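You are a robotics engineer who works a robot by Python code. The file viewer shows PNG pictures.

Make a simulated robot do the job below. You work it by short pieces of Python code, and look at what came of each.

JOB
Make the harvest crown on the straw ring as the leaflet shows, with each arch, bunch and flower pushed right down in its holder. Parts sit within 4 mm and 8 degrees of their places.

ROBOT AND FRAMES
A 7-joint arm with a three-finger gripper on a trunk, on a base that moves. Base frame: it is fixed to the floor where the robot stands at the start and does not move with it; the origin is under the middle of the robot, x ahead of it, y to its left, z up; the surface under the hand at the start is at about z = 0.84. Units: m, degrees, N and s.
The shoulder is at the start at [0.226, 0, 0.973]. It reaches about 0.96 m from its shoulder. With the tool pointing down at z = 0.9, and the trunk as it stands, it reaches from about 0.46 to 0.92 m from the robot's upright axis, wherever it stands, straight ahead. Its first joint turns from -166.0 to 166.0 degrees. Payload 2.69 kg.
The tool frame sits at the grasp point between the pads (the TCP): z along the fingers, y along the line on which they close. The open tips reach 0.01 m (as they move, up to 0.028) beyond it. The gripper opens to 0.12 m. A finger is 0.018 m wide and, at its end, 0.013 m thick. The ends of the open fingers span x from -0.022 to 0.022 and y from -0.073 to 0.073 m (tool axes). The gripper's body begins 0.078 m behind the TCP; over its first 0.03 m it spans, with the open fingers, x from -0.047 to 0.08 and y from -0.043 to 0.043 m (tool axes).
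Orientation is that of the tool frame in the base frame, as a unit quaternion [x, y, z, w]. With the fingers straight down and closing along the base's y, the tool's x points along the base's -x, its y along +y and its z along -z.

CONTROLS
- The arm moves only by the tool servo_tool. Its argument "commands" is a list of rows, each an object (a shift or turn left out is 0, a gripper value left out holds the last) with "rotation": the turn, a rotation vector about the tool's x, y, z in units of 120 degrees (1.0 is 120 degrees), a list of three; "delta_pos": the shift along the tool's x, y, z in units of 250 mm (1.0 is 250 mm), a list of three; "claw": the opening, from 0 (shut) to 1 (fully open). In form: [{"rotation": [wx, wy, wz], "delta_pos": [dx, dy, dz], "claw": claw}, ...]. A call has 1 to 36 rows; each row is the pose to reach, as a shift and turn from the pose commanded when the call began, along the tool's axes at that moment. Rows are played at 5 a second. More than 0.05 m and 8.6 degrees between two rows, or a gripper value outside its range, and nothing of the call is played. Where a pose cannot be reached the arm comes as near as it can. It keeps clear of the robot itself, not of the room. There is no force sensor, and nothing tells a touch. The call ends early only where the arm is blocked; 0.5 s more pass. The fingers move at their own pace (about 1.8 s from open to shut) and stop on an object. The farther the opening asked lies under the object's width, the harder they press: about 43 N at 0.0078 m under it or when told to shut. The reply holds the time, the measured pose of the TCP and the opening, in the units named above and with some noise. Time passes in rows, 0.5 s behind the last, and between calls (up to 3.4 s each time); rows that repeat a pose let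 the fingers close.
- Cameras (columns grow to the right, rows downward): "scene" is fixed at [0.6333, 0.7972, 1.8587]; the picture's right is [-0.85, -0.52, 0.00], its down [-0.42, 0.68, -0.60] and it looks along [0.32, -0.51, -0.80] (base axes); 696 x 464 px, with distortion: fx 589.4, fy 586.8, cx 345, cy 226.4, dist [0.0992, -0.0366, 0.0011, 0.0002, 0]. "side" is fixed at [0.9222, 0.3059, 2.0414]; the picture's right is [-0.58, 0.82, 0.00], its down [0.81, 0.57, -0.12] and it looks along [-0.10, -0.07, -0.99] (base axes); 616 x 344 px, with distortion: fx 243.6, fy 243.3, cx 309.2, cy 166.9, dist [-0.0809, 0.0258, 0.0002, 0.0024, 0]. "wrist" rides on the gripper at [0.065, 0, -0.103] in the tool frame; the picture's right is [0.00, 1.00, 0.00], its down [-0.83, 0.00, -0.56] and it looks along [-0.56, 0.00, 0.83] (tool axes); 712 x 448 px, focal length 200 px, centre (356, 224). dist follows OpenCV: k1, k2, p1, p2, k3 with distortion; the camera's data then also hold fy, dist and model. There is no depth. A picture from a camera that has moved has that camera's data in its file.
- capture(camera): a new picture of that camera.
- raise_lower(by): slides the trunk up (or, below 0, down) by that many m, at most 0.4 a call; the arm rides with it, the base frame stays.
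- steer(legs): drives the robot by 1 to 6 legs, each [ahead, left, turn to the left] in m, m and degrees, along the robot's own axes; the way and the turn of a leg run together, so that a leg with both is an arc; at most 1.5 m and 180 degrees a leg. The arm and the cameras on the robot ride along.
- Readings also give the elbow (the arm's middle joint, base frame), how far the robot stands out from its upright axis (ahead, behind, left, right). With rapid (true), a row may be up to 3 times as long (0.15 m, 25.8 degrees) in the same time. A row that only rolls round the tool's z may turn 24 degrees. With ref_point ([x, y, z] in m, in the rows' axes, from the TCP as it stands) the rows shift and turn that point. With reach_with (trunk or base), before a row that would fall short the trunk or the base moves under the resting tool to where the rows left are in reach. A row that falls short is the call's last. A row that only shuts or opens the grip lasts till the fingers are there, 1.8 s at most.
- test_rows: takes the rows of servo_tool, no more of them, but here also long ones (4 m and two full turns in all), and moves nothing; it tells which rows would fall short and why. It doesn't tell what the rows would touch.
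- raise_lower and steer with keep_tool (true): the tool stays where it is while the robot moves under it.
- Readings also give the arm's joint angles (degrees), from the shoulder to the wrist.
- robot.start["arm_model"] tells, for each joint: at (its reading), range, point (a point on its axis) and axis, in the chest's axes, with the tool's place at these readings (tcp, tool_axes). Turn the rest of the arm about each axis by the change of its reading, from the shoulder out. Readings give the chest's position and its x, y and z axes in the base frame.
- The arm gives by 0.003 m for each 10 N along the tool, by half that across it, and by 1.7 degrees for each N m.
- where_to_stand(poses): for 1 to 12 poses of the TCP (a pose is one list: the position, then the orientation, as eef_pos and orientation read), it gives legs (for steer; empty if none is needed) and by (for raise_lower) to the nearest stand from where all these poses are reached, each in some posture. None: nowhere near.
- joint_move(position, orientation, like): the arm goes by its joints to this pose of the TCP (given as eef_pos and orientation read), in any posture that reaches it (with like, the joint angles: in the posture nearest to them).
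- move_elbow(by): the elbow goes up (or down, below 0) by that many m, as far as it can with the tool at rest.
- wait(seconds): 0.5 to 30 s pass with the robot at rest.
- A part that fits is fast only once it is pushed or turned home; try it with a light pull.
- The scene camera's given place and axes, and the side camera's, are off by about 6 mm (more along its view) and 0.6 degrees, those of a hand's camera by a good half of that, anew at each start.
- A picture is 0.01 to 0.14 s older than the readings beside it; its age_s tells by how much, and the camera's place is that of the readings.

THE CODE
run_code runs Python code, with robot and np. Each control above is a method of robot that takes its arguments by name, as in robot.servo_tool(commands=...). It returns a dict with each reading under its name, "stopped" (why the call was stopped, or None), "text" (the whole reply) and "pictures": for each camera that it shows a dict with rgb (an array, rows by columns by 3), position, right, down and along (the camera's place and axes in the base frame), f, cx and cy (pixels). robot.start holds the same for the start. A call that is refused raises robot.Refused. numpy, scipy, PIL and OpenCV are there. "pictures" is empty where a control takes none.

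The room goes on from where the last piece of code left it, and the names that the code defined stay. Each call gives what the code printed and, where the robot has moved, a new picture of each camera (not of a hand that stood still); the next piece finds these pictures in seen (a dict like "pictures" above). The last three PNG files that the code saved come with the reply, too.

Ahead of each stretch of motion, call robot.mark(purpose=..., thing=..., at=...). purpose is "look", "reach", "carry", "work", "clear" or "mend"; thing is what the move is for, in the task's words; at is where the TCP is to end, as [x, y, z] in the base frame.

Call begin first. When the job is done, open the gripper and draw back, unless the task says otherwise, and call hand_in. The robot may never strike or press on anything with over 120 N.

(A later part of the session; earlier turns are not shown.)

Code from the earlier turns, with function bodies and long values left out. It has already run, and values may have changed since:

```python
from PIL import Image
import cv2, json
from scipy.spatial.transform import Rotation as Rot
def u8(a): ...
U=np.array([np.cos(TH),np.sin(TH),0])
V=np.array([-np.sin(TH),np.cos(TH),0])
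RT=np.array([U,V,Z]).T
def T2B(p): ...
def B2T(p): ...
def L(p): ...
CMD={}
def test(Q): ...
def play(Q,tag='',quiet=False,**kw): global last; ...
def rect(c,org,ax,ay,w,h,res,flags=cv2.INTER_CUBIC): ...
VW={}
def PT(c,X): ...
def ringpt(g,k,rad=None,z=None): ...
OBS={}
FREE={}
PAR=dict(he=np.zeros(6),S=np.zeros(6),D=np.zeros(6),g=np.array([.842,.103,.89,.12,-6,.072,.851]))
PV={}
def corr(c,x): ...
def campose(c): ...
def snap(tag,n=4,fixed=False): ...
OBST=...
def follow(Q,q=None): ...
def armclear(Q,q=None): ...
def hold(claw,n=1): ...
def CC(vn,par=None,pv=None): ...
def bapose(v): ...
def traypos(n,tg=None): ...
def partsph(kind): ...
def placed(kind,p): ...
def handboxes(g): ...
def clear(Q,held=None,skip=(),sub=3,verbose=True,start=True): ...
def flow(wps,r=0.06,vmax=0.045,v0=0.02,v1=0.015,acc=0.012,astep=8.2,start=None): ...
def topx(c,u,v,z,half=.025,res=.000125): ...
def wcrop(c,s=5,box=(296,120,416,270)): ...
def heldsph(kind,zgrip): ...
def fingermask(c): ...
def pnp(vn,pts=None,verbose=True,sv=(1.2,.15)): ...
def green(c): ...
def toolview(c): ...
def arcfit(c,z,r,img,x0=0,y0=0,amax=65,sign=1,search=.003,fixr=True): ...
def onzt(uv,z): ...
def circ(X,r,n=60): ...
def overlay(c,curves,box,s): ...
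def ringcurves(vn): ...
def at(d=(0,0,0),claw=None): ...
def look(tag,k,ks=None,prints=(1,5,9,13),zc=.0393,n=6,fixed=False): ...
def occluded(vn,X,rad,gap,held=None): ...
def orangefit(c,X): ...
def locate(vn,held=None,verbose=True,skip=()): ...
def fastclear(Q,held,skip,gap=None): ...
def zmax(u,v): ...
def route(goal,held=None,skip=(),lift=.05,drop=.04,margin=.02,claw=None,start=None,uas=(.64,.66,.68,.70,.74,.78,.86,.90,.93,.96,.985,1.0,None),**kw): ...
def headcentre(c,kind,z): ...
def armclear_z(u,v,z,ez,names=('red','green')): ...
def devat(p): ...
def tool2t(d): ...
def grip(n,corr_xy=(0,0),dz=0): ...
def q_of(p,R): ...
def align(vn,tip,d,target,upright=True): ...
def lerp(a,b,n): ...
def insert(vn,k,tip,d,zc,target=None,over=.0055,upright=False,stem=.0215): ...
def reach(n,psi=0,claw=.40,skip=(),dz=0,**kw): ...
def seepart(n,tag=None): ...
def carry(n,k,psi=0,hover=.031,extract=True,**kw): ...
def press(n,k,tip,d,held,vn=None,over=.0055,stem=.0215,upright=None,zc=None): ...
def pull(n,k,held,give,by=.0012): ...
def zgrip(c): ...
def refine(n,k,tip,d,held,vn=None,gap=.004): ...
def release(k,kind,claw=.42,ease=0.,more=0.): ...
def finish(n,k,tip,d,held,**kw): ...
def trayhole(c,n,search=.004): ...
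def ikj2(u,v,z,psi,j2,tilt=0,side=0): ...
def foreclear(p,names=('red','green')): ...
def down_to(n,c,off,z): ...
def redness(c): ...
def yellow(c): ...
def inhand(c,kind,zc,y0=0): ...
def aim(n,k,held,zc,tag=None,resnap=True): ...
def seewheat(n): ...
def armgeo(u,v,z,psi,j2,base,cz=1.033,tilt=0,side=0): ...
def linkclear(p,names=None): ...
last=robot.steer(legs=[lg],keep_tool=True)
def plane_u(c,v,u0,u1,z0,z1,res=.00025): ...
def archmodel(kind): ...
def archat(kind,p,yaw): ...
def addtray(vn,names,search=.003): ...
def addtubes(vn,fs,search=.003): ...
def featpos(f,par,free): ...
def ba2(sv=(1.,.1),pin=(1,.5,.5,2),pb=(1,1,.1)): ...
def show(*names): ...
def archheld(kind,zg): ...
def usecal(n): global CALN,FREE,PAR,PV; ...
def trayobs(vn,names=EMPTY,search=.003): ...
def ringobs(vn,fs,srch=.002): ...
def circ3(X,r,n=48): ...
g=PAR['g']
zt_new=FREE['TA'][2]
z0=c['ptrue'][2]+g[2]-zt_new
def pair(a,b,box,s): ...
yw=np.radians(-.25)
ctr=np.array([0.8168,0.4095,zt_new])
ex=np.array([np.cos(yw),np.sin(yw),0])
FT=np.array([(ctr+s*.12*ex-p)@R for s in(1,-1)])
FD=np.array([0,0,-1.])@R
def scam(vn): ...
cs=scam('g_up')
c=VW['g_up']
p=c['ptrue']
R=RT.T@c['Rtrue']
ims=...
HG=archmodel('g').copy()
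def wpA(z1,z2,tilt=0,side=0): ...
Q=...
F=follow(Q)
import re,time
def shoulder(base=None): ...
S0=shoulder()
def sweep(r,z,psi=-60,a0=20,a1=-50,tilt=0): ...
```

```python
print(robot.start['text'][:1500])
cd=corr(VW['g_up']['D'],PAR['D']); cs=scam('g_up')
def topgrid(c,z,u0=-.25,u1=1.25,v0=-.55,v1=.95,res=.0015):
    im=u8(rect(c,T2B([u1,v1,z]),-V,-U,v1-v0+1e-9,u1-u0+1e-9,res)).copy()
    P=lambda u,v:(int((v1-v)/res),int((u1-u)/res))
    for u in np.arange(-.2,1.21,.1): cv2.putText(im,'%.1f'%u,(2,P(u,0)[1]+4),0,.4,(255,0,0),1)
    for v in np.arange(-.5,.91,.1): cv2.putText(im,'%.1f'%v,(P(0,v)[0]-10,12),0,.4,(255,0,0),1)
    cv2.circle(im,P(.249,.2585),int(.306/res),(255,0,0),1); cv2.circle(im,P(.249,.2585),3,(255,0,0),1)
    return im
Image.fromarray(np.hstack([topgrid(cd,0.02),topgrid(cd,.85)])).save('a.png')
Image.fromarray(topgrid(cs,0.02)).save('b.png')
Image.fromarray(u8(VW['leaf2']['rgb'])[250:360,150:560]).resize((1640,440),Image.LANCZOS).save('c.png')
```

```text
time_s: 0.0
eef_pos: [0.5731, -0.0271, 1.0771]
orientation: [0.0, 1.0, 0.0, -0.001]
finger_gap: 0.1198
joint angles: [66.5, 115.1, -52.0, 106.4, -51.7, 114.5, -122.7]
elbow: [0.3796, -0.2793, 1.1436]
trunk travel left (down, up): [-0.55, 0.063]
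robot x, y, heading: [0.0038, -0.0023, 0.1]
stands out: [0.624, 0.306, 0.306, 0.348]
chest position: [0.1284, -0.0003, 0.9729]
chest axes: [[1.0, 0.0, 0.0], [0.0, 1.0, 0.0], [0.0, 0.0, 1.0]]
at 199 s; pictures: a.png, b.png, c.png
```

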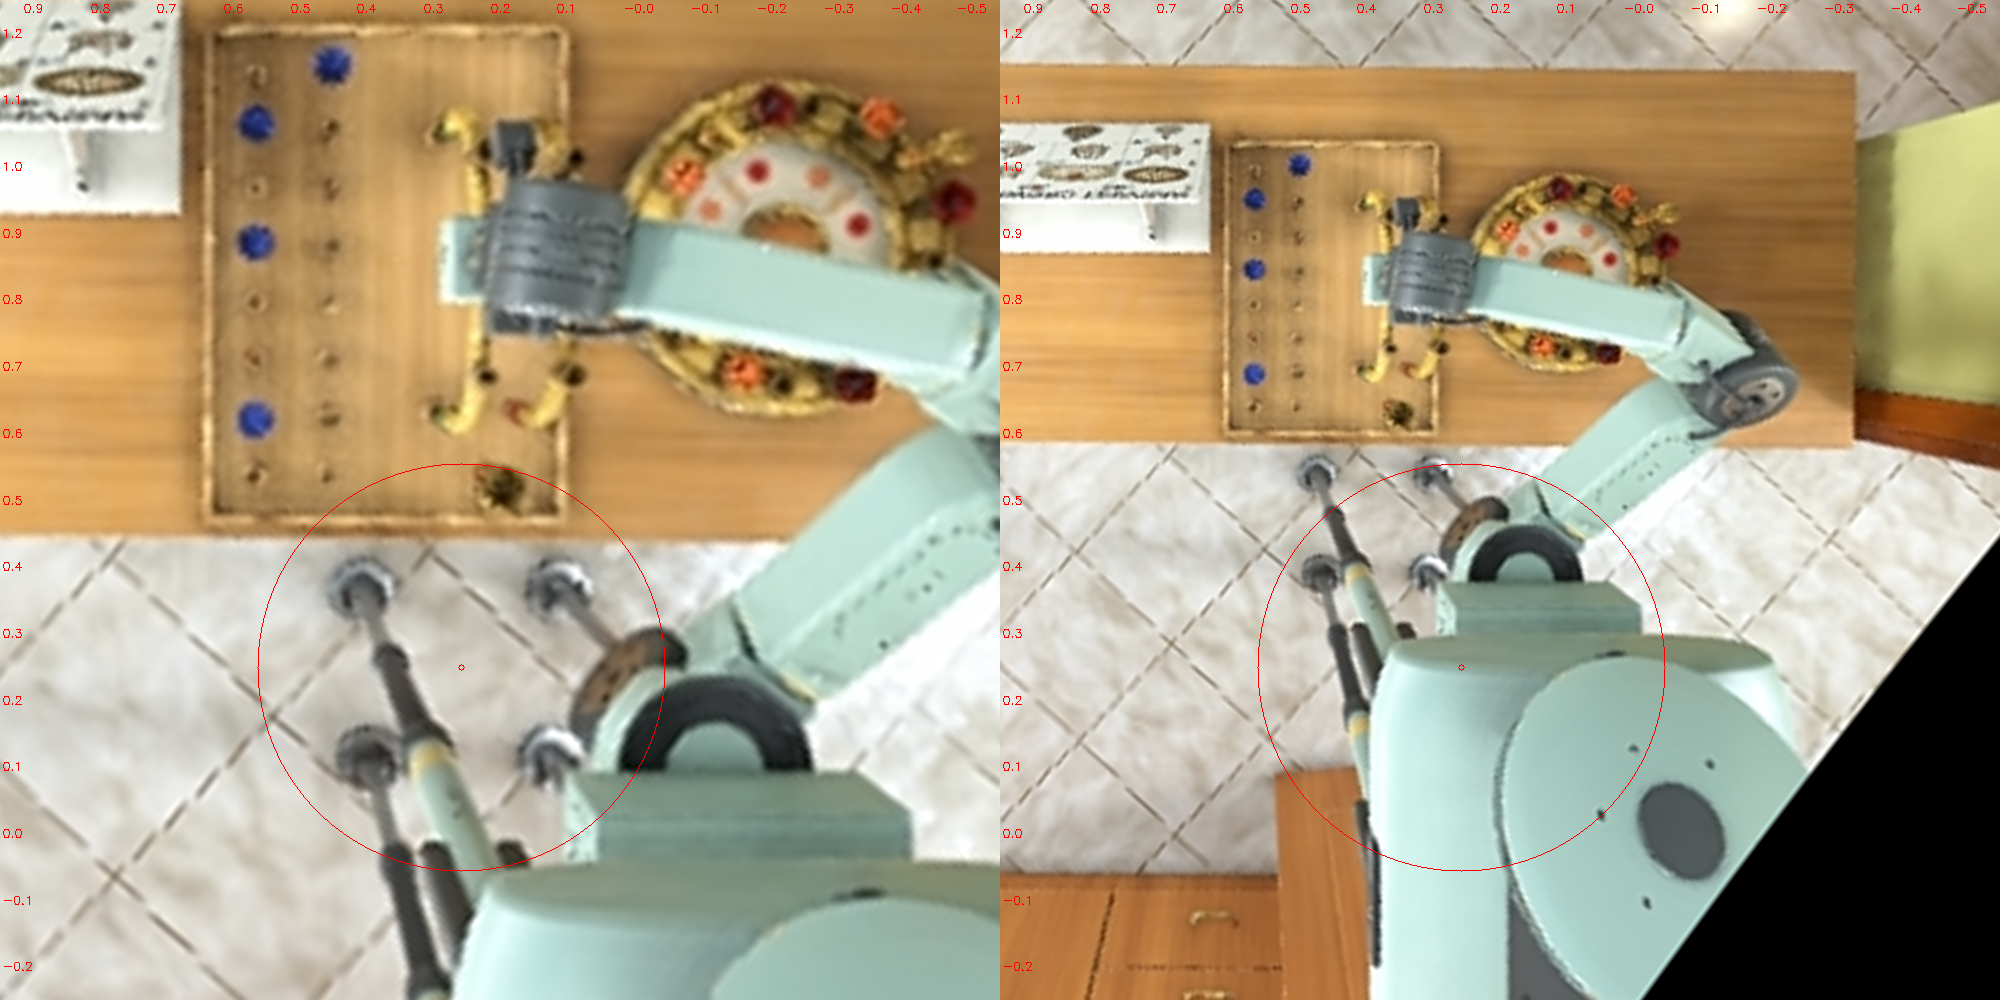

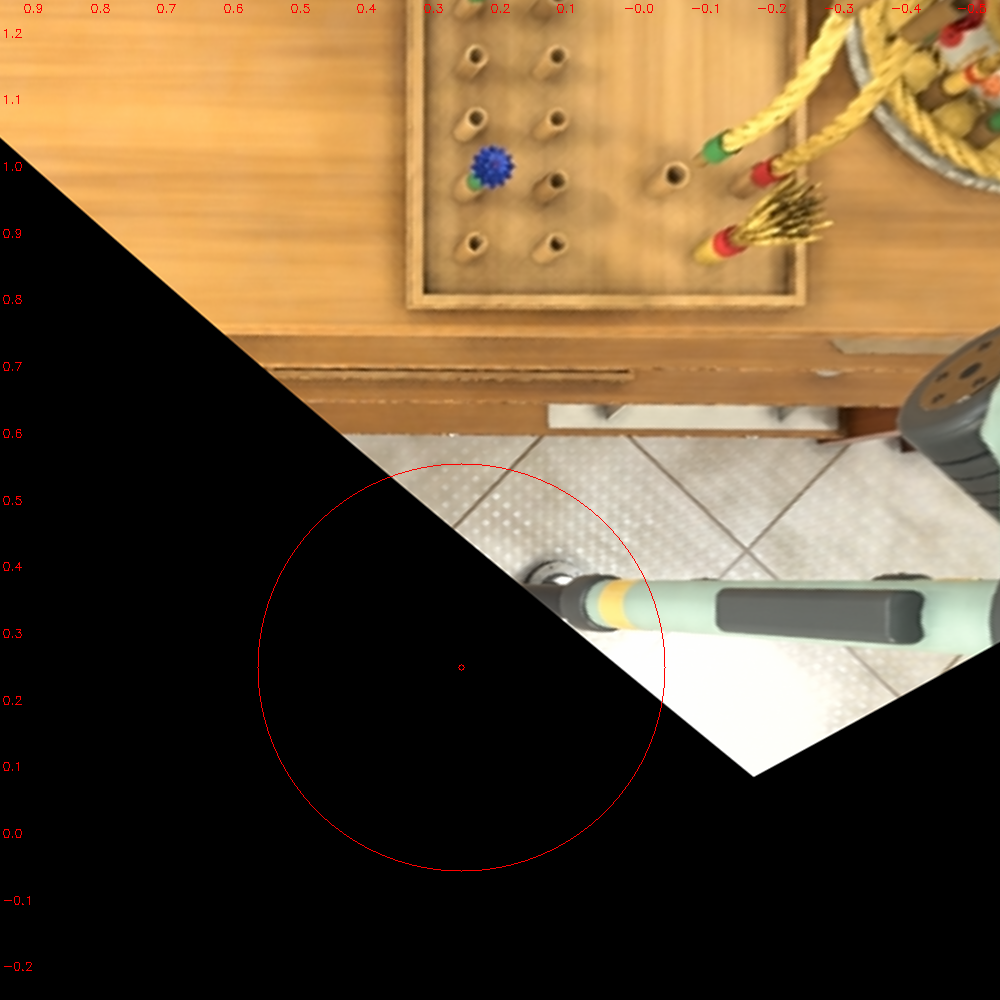

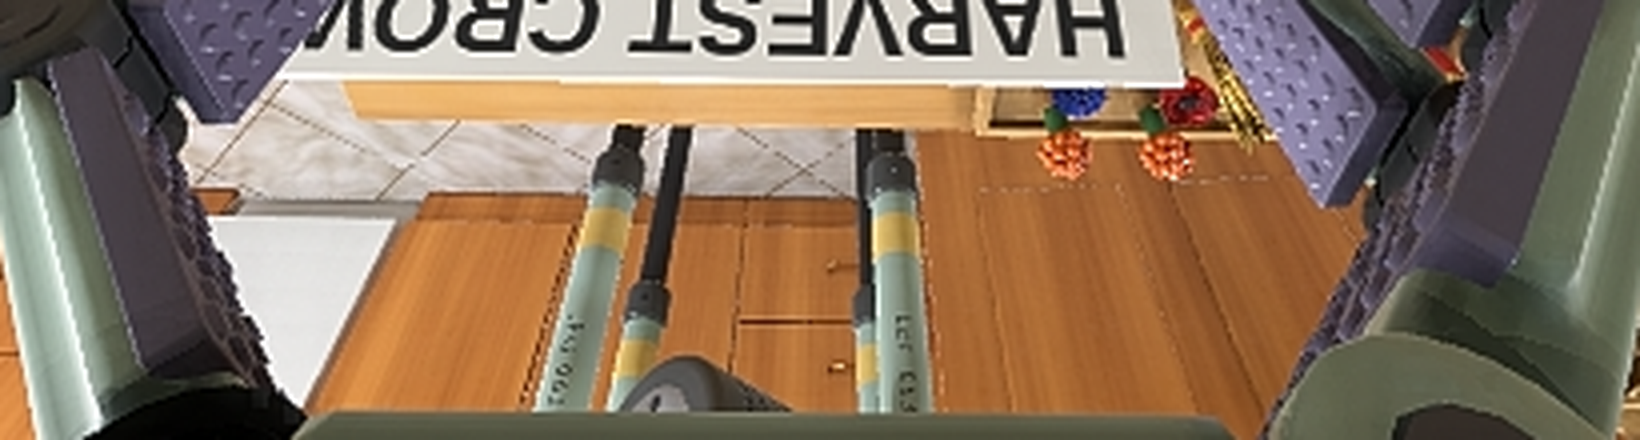

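```python
def rotq(q,deg,c=(.249,.2585)):
    q=np.array(q,float); a=np.radians(deg); d=q[:2]-c; q[:2]=np.array(c)+[d[0]*np.cos(a)-d[1]*np.sin(a),d[0]*np.sin(a)+d[1]*np.cos(a)]; q[3]+=deg; return q
Q=flow([(0.83,0.422,1.145,-4,0,0),(0.92,0.435,1.162,-42,0,0),(0.987,0.37,1.163,-80.6,0,0)],v1=.015)
Q2=np.array([rotq(Q[-1],-d) for d in np.arange(0,17.1,1)])
clear(Q,held=(HG,.03),sub=6); clear(Q2,held=(HG,.03),start=False); print(Q2[15].round(3)); print(test(Q))
def basemove(legs,tag,keep=False):
    """drives the base and carries the tracked command pose along"""
    global last
    def cam():
        cs=[robot.capture(camera='wrist')['pictures']['wrist'] for i in range(8)]; P=[campose(c) for c in cs]
        return np.mean([p for p,R in P],0),Rot.from_matrix([R for p,R in P]).mean().as_matrix()
    p0,R0=cam(); last=robot.steer(legs=legs,**(dict(keep_tool=True) if keep else {})); p1,R1=cam()
    rv=Rot.from_matrix(R1@R0.T).as_rotvec(degrees=True); Rz=Rot.from_euler('z',rv[2],degrees=True).as_matrix()
    CMD['p']=p1+Rz@(CMD['p']-p0); CMD['R']=Rz@CMD['R']; CMD['psi']+=rv[2]
    print(tag,'stopped',last['stopped'],'t',last['time_s'],'turn',rv.round(2),'shift',(B2T(p1-p0)*1000).round(1),'base',B2T(np.r_[last['robot x, y, heading'][:2],0]),last['robot x, y, heading'][2],'cmd',hold(0)[0].round(4))
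ok=test(Q)
if 'fall short' not in ok:
    play(Q,'g_far')
    if not last['stopped']:
        basemove([[0,0,-15]],'turn')
        c=snap('g_side',8,fixed=True); PV['g_side']=np.zeros(6)
```

```text
hand 0.022 (red, row 0.0) part 0.027 (top, row 0.0) rows 11
hand 0.082 (red, row 2.3) part 0.037 (R14, row 17.0) rows 18
[  0.991   0.175   1.163 -95.6     0.      0.      0.17 ]
every row is in reach
g_far t 201.3 n 11 uvz [0.9869 0.3712 1.166 ] err [-0.1  1.2  3. ] ang [-80.4  -0.2   0. ] gap 0.0284 q [28.7, 124.4, -77.3, 66.9, -60.9, 113.0, 128.7] el [0.75 0.15 1.24] cz 1.0356
turn stopped None t 202.7 turn [ -0.12   0.07 -14.92] shift [   3.6 -192.7    0.7] base [0.248  0.2619 0.    ] -32.3 cmd [  0.99     0.1772   1.1637 -95.5164  -0.       0.       0.    ]
snap g_side tcp [0.9901 0.1797 1.1648] dev [0.1  2.52 1.09] [-0.08  0.1   0.24]
at 203 s; pictures: scene, wrist, side
```

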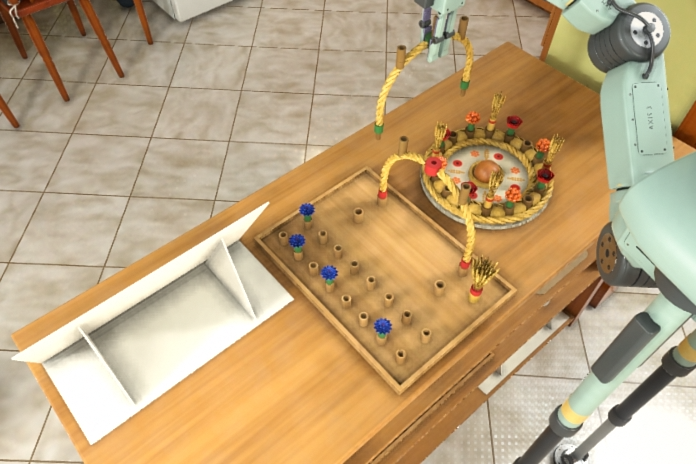

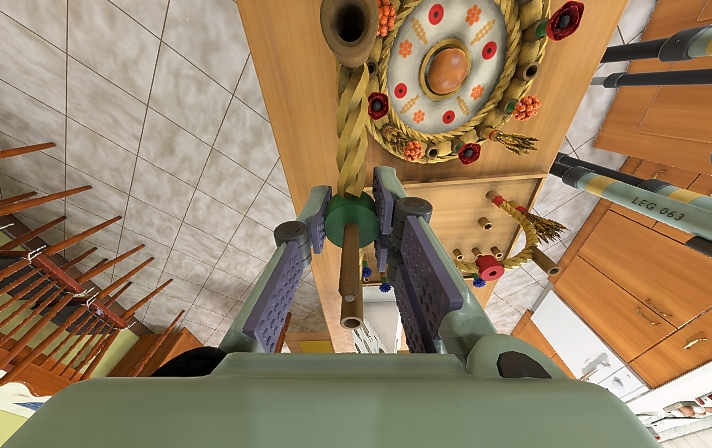

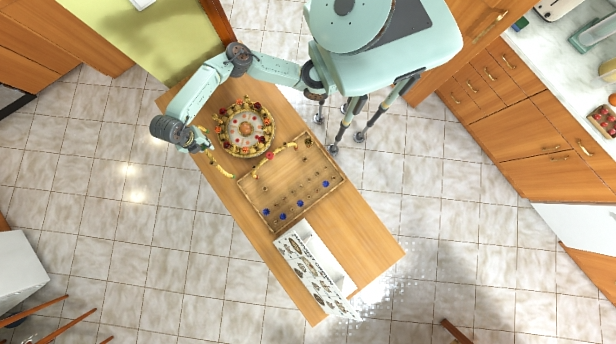

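```python
ALLR=['h0','h4','h8','h12','r1','r5','r9','r13','o3','o7','o11','o15']
def fit(vn,ring=ALLR,tray=False,prints=False):
    PV[vn]=np.zeros(6)
    for s_ in(.003,.0012):
        for k in [k for k in OBS if k[0]==vn]: del OBS[k]
        if tray: trayobs(vn,search=s_)
        cc=CC(vn); fs=[f for f in ring if 6<PT(cc,featpos(f,PAR,FREE))[0]<706 and 6<PT(cc,featpos(f,PAR,FREE))[1]<345]
        ringobs(vn,fs,s_); pnp(vn,verbose=False); cc=CC(vn)
        for k in [k for k in OBS if k[0]==vn]:
            if np.abs(PT(cc,featpos(k[1],PAR,FREE))-OBS[k]).max()>.45: print('drop',k); del OBS[k]
        pnp(vn,verbose=False)
    return pnp(vn)
p,R=fit('g_side')
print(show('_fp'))
def feetview(vn,FT,holes=None,s=11):
    cs=scam(vn); c=VW[vn]; p=c['ptrue']; R=RT.T@c['Rtrue']; ims=[]
    for i in(0,1):
        F=p+R@FT[i]; uv=PT(cs,F); box=(int(uv[0])-17,int(uv[1])-22,int(uv[0])+17,int(uv[1])+26)
        cur=[(PT(cs,circ3(F,.0094)),(0,255,255)),(PT(cs,circ3(F+[0,0,.02],.0094)),(0,255,255)),(PT(cs,circ3(F-[0,0,.022],.005)),(255,0,255))]
        if holes is not None: cur.append((PT(cs,circ3(holes[i],.0075)),(255,255,0)))
        ims+=[overlay(cs,[],box,s),overlay(cs,cur,box,s)]
    return np.hstack(ims)
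Image.fromarray(feetview('g_side',FT)).save('a.png')
a=VW['g_grip']; b=VW['g_side']
Image.fromarray(np.hstack([pair(a,b,(315,0,390,170),5),pair(a,b,(315,175,390,345),5)])).save('b.png')
dev=p-B2T(CMD['p']); print(dev*1000)
wp=[(0.977,0.094,1.166,-95.6,0,0,None,.04),(0.846,0.098,1.175,-95.6,0,0,None,.025),(g[0],g[1]-.002,1.125,-95.6,0,0,None,.02),(g[0],g[1]-.002,z0+.027,-95.6,0,0)]
Q=flow(wp,v1=.008,vmax=.04); Qt=Q.copy(); Qt[:,:3]+=dev; o=clear(Qt,held=(HG,.03),sub=6); print([(Q[i,:3].round(3),round(min(x[2] for x in o[6*i+1:6*i+7])*1000),str(o[6*i+6][3])) for i in range(len(Q))]); print(test(Q))
```

```text
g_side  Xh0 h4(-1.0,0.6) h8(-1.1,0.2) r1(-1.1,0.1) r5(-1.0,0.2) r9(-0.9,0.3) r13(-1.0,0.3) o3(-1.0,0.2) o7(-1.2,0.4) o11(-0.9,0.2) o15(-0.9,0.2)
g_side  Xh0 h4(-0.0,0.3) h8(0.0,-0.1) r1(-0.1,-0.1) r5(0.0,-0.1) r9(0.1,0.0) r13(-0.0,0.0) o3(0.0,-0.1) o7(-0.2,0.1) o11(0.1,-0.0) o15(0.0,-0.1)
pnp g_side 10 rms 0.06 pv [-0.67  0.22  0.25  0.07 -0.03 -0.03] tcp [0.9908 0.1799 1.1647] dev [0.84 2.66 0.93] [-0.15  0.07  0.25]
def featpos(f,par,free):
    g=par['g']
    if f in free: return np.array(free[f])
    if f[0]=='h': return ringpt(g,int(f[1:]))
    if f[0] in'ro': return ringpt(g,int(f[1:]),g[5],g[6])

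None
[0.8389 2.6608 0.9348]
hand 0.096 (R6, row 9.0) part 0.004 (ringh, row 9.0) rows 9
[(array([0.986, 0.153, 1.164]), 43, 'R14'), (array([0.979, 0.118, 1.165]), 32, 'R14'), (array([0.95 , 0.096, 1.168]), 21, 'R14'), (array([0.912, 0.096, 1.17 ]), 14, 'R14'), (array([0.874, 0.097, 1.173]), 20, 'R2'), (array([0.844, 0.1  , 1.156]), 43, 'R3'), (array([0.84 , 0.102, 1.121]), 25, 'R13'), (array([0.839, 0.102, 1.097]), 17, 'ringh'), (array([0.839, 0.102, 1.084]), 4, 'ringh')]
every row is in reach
at 203 s; pictures: scene, wrist, side, a.png, b.png
```

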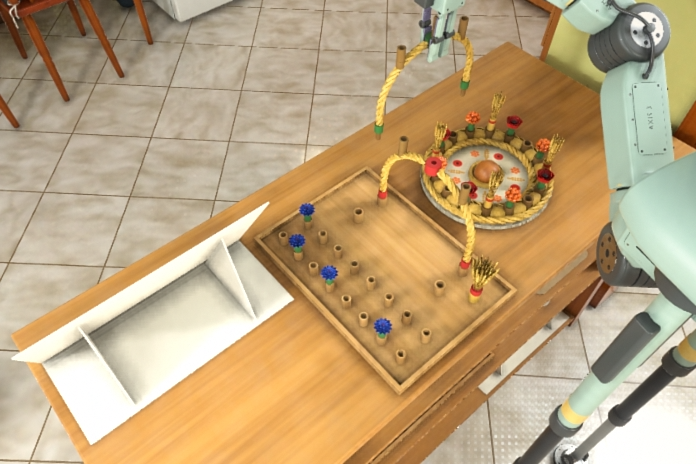

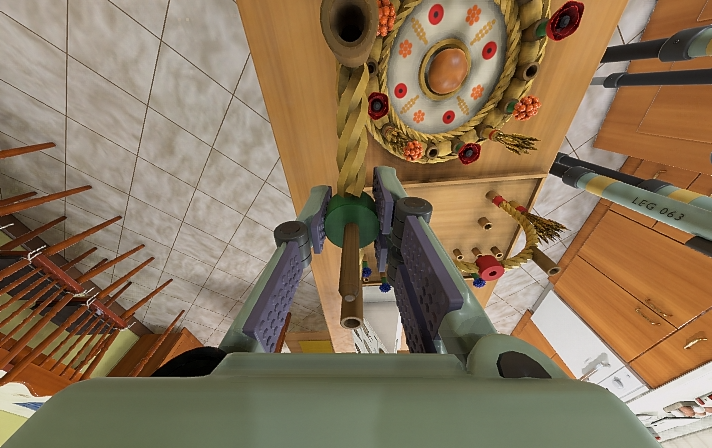

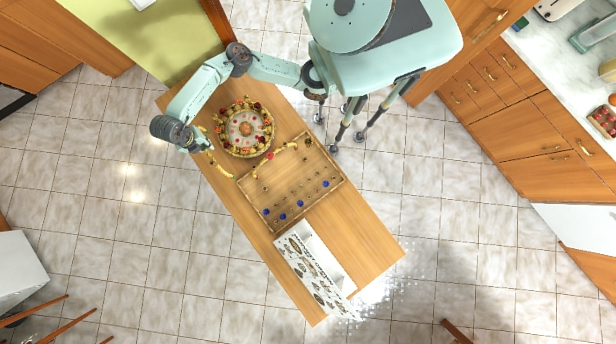

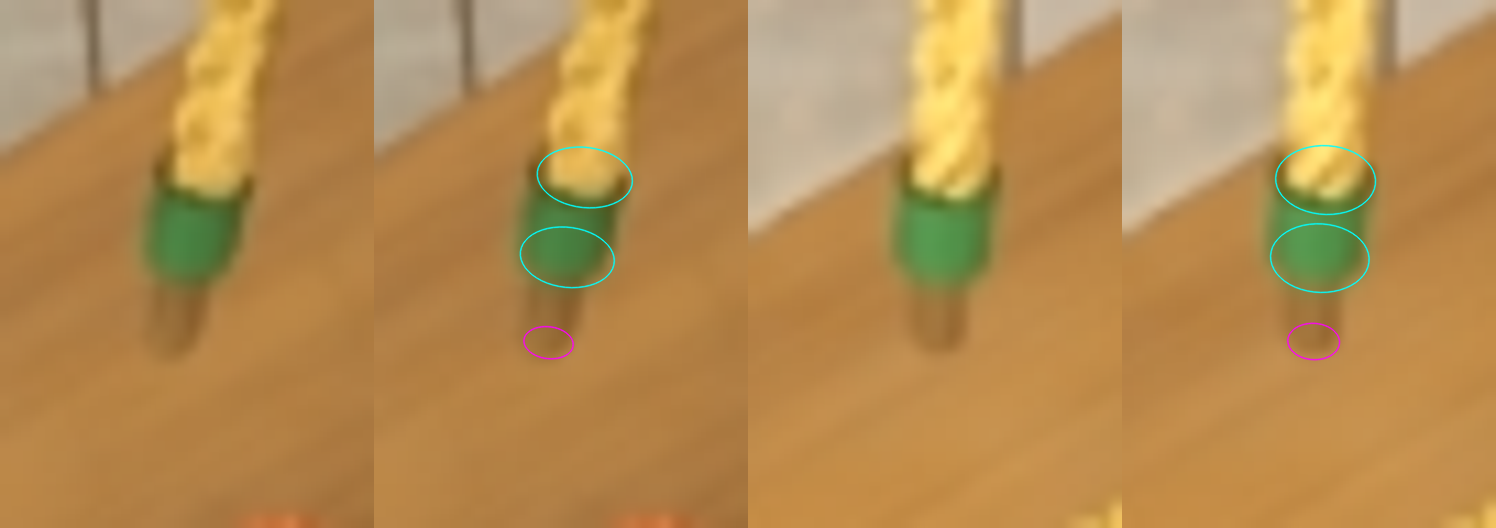

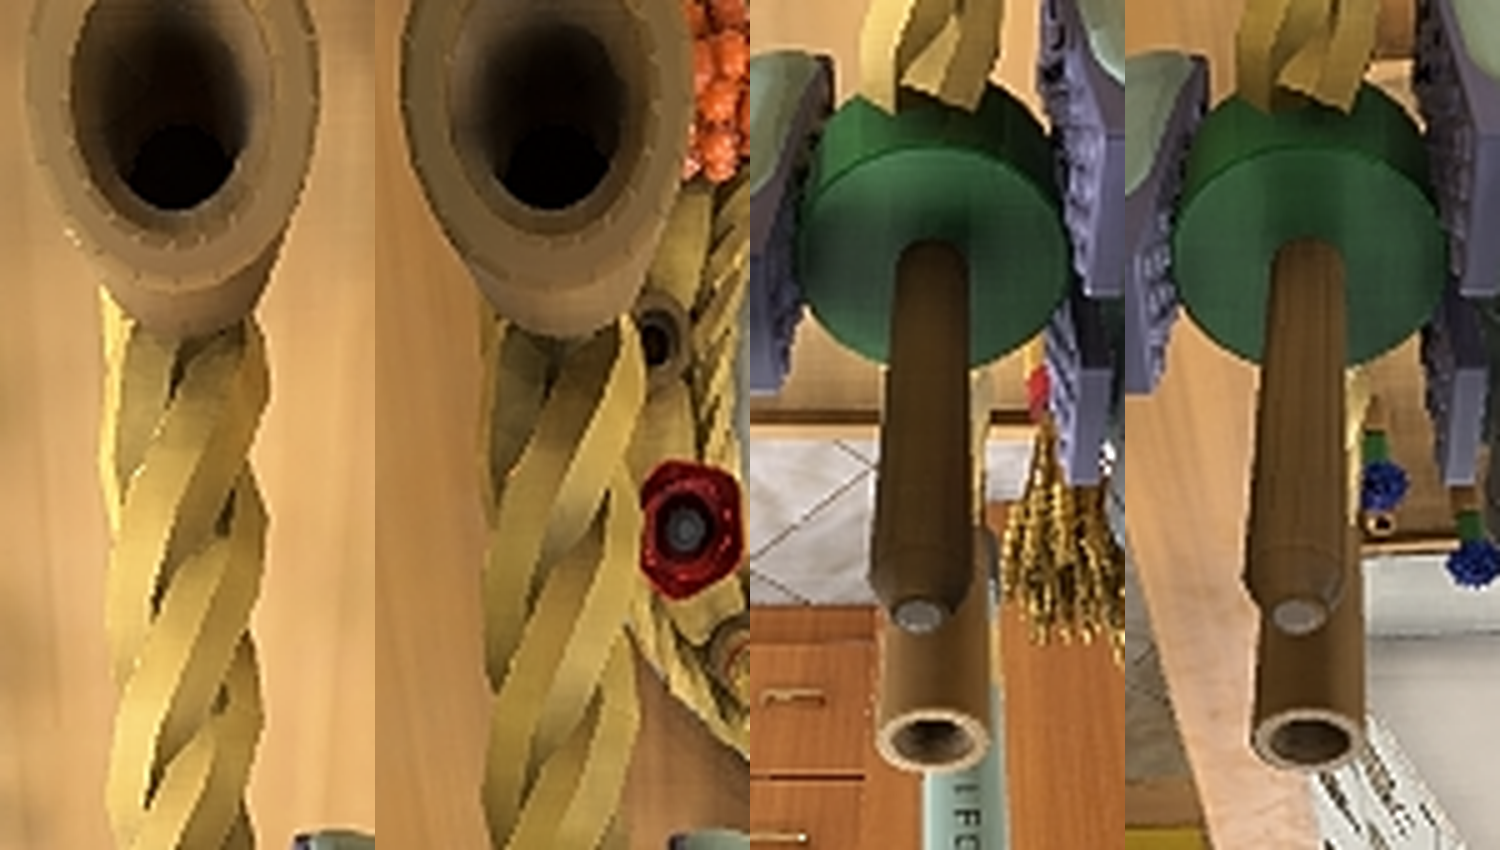

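```python
def archalign(vn,FT,FD,H,upright=True):
    """command row at which the collars sit on the holders' tops"""
    c=VW[vn]; p=c['ptrue']; R=RT.T@c['Rtrue']
    def fr(x,d): x=x/np.linalg.norm(x); d=d-x*(x@d); d/=np.linalg.norm(d); return np.array([x,np.cross(d,x),d]).T
    Rn=fr(H[0]-H[1],np.array([0,0,-1.]) if upright else R@FD)@fr(FT[0]-FT[1],FD).T; pn=H.mean(0)-Rn@FT.mean(0); dR=Rn@R.T
    pc,Rc=c['cmd']; tips=p+(FT+FD*.022)@R.T
    print('tips - holes',((tips-H)*1000).round(1).tolist(),'turn',Rot.from_matrix(dR).as_rotvec(degrees=True).round(2))
    return q_of(B2T(pc)+pn-p,RT@dR@RT.T@Rc)
HOL=np.array([ringpt(g,12),ringpt(g,4)])
q=archalign('g_side',FT,FD,HOL); print(q.round(4))
wp=[(0.977,0.093,1.166,*q[3:6],None,.04),(0.846,0.097,1.175,*q[3:6],None,.025),(q[0],q[1],1.125,*q[3:6],None,.02),(q[0],q[1],q[2]+.027,*q[3:6])]
Q=flow(wp,v1=.008,vmax=.04); t=test(Q); print(t)
if 'fall short' not in t:
    play(Q,'g_over'); c=snap('g_over',10,fixed=True); fit('g_over'); q=archalign('g_over',FT,FD,HOL); print((q-hold(0)[0]).round(4))
    Image.fromarray(feetview('g_over',FT,HOL)).save('a.png')
    Image.fromarray(u8(c['rgb'])).resize((1424,896),Image.LANCZOS).save('b.png')
```

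```text
tips - holes [[151.5, 74.4, 86.5], [150.1, 74.6, 84.9]] turn [ 0.39  0.   -0.33]
[  0.8392   0.1014   1.0561 -95.8423   0.3907  -0.0391   0.17  ]
every row is in reach
g_over t 204.8 n 9 uvz [0.8402 0.1016 1.0857] err [1.  0.1 2.6] ang [-95.7   0.2  -0.3] gap 0.0284 q [63.4, 115.9, -62.6, 107.7, -55.5, 105.1, 136.6] el [ 0.56 -0.1   1.21] cz 1.0362
snap g_over tcp [0.8394 0.1011 1.0847] dev [ 0.28 -0.36  1.67] [-0.12  0.09  0.13]
g_over  h0(-0.8,0.0) Xh4 h8(-1.1,-0.3) Xh12 r1(-0.9,-0.0) Xr5 r9(-0.6,-0.2) Xr13 Xo3 o7(-1.1,-0.1) o11(-0.5,-0.2) o15(-0.8,-0.1)
g_over  h0(-0.0,-0.0) Xh4 h8(-0.2,-0.0) Xh12 r1(-0.0,-0.0) Xr5 r9(0.2,0.0) Xr13 Xo3 o7(-0.1,0.1) o11(0.2,0.0) o15(-0.0,-0.0)
pnp g_over 7 rms 0.07 pv [-0.27  0.3   0.41  0.04 -0.12  0.05] tcp [0.84   0.1014 1.0845] dev [ 0.83 -0.01  1.45] [-0.17  0.02  0.02]
tips - holes [[-0.3, -2.7, 5.5], [0.6, -2.8, 5.5]] turn [0.02 0.05 0.23]
[ 0.      0.0027 -0.0275  0.227   0.0146 -0.0504  0.17  ]
at 205 s; pictures: scene, wrist, side, a.png, b.png
```

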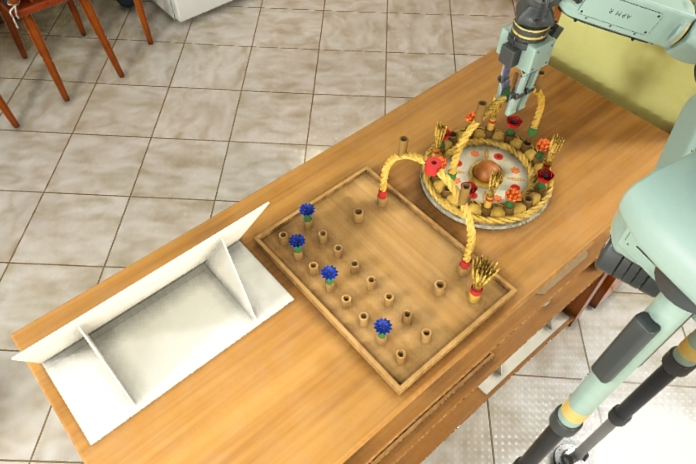

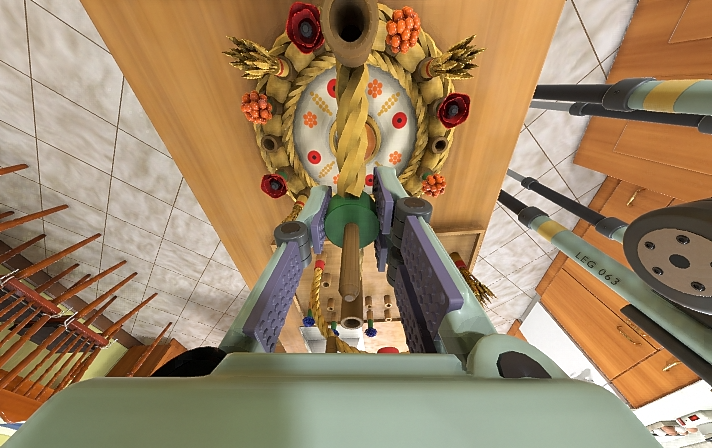

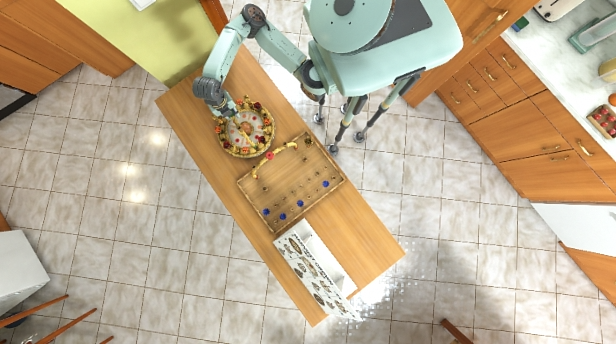

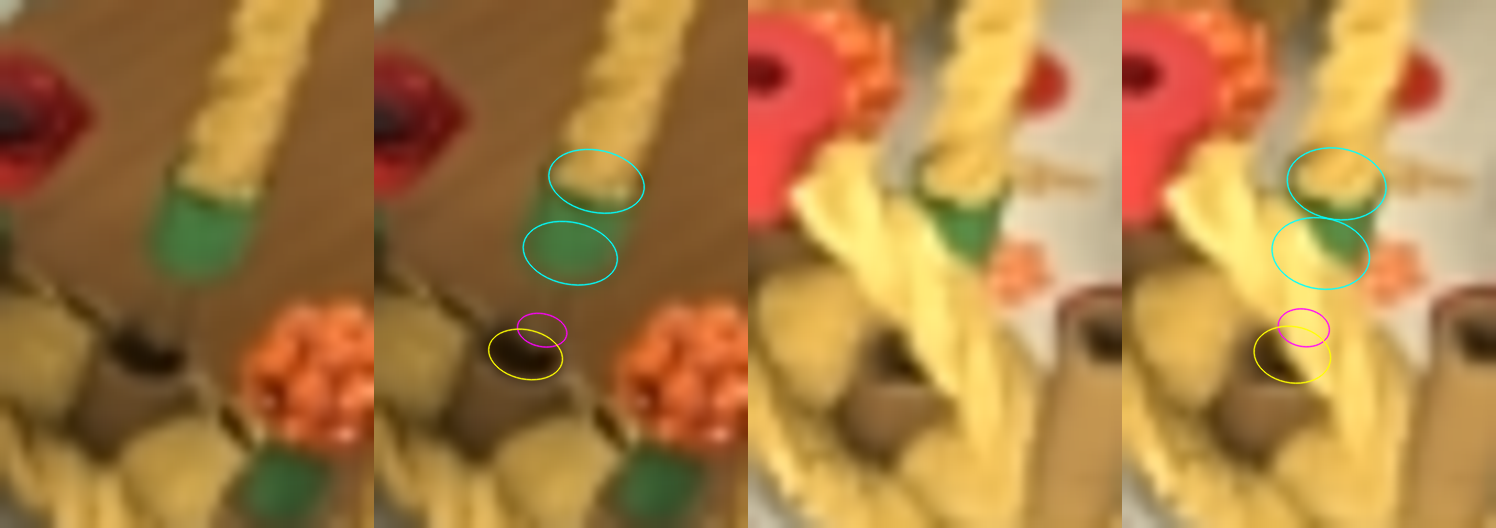

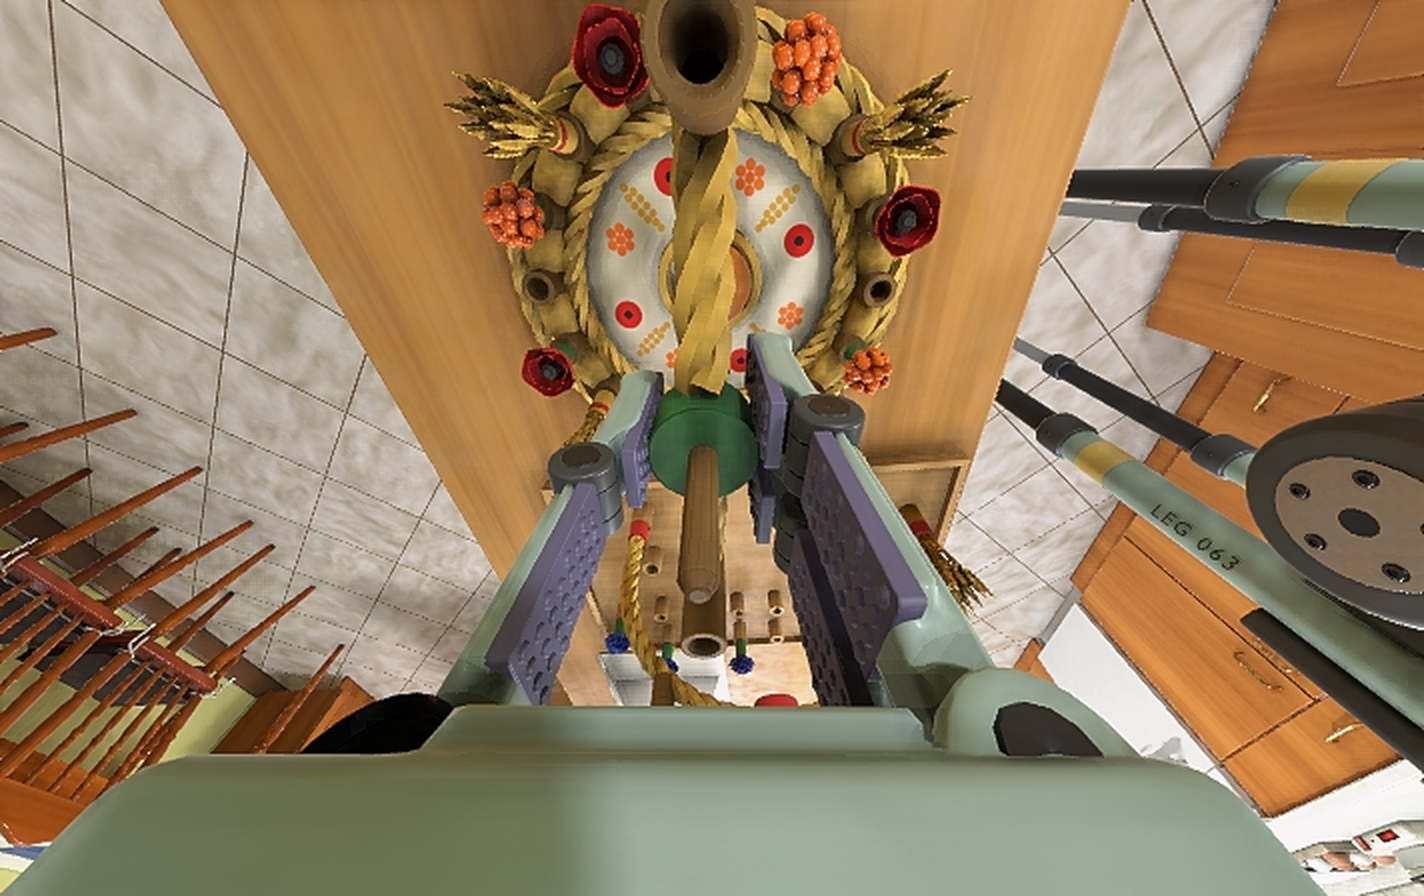

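```python
r_=q.copy(); r_[2]+=.0245
play(np.array([r_]),'g_over2'); c=snap('g_over2',10,fixed=True); fit('g_over2'); q=archalign('g_over2',FT,FD,HOL); print((q-hold(0)[0]).round(4))
Image.fromarray(feetview('g_over2',FT,HOL)).save('a.png')
```

```text
g_over2 t 205.3 n 1 uvz [0.8404 0.1033 1.083 ] err [ 1.2 -0.8  2.9] ang [-95.2   0.2  -0.3] gap 0.0284 q [63.3, 115.8, -62.8, 108.2, -55.6, 104.8, 136.5] el [ 0.56 -0.1   1.21] cz 1.0361
snap g_over2 tcp [0.8407 0.1043 1.0818] dev [1.55 0.23 1.72] [-0.11  0.01  0.35]
g_over2  h0(0.6,1.0) Xh4 h8(0.3,1.0) Xh12 r1(0.6,1.1) Xr5 r9(0.8,1.0) Xr13 Xo3 o7(0.3,1.3) o11(0.9,1.0) o15(0.6,1.1)
g_over2  h0(-0.1,-0.0) Xh4 h8(-0.1,0.0) Xh12 r1(-0.0,-0.1) Xr5 r9(0.2,0.0) Xr13 Xo3 o7(-0.2,0.2) o11(0.3,-0.0) o15(-0.0,-0.0)
pnp g_over2 7 rms 0.08 pv [ 0.71 -0.49 -0.13  0.1  -0.04  0.01] tcp [0.84   0.1037 1.0815] dev [ 0.86 -0.38  1.45] [-0.22 -0.01  0.32]
tips - holes [[0.8, -0.6, 2.6], [-0.5, -0.5, 2.4]] turn [ 0.05  0.03 -0.3 ]
[-0.      0.0004 -0.0245 -0.2994  0.0448 -0.0388  0.17  ]
at 205 s; pictures: scene, wrist, side, a.png
```

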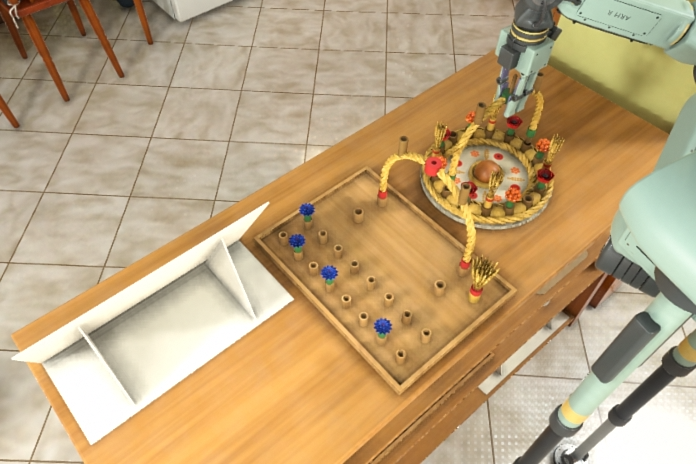

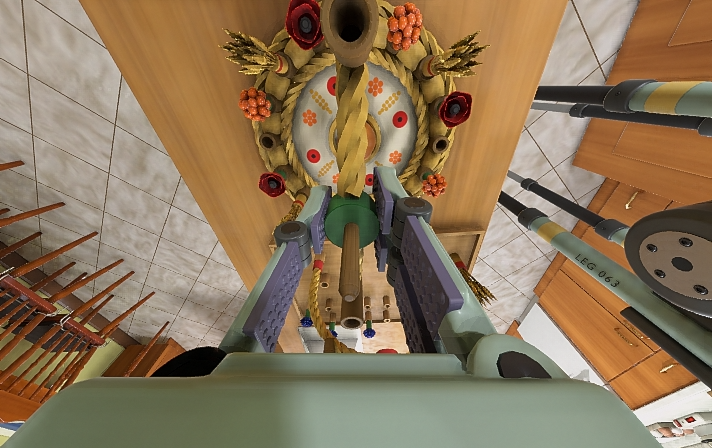

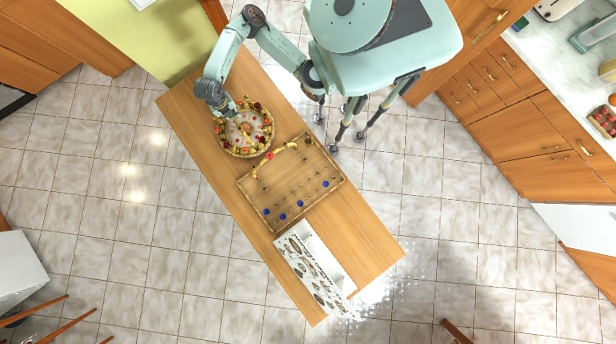

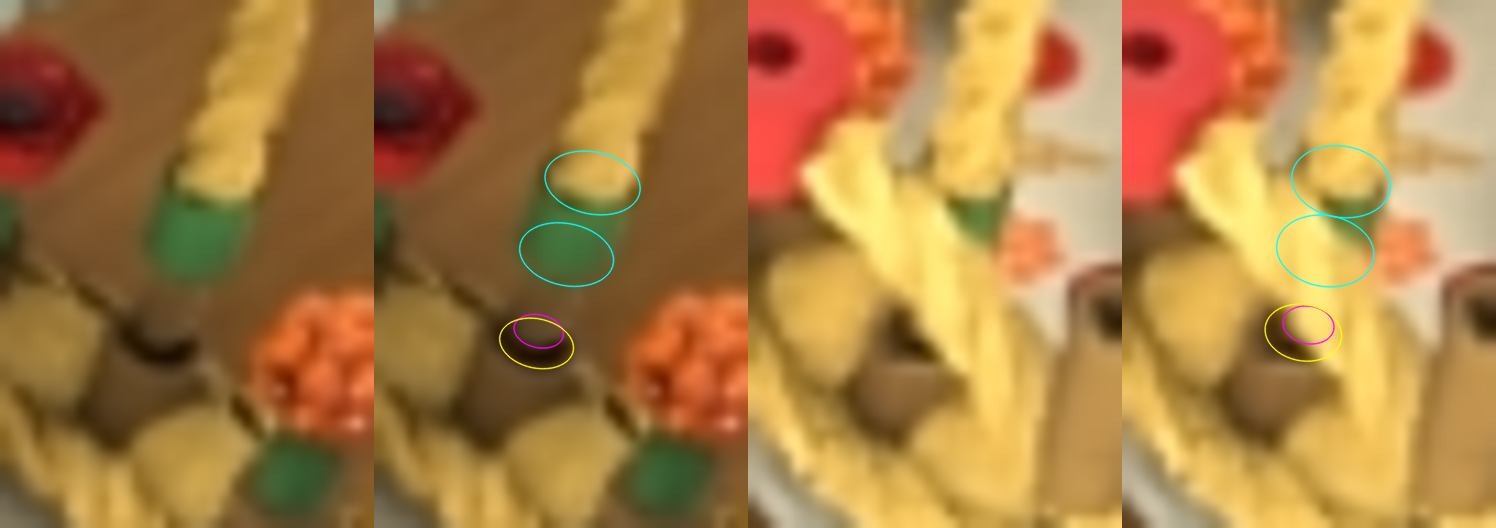

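```python
q[3]+=.16; qg=q.copy()
rows=[]
for dz in(.021,.016): r_=q.copy(); r_[2]+=dz; rows.append(r_)
robot.mark(purpose='work',thing='green arch',at=L(T2B(q[:3])))
play(np.array(rows),'g_in1'); c=snap('g_in1',6,fixed=True); fit('g_in1'); archalign('g_in1',FT,FD,HOL)
Image.fromarray(feetview('g_in1',FT,HOL)).save('a.png')
a=VW['g_over2']; b=c
Image.fromarray(np.hstack([pair(a,b,(315,0,390,170),5),pair(a,b,(315,175,390,345),5)])).save('b.png')
```

```text
g_in1 t 206.3 n 2 uvz [0.8399 0.1059 1.0742] err [0.7 1.4 2.6] ang [-95.4   0.2  -0. ] gap 0.0284 q [63.6, 115.3, -63.3, 109.5, -56.1, 103.8, 137.1] el [ 0.56 -0.1   1.2 ] cz 1.0361
snap g_in1 tcp [0.8388 0.106  1.0741] dev [-0.31  1.52  2.5 ] [-0.19 -0.13  0.36]
g_in1  h0(-0.6,1.7) Xh4 h8(-1.2,1.6) Xh12 r1(-0.8,1.8) r5(-1.7,1.8) r9(-0.8,1.7) Xr13 Xo3 o7(-1.2,2.0) o11(-0.6,1.6) o15(-0.8,1.8)
g_in1  h0(0.1,-0.1) Xh4 h8(-0.1,0.0) Xh12 r1(-0.1,-0.1) Xr5 r9(0.2,0.1) Xr13 Xo3 o7(-0.2,0.1) o11(0.2,-0.0) o15(-0.0,0.0)
pnp g_in1 7 rms 0.08 pv [-0.31 -0.82  0.05  0.16 -0.13 -0.01] tcp [0.8393 0.105  1.0734] dev [0.17 0.53 1.83] [-0.36 -0.22  0.3 ]
tips - holes [[0.3, 0.4, -5.4], [-0.3, 0.5, -5.9]] turn [ 0.14  0.21 -0.14]
at 206 s; pictures: scene, wrist, side, a.png, b.png
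```

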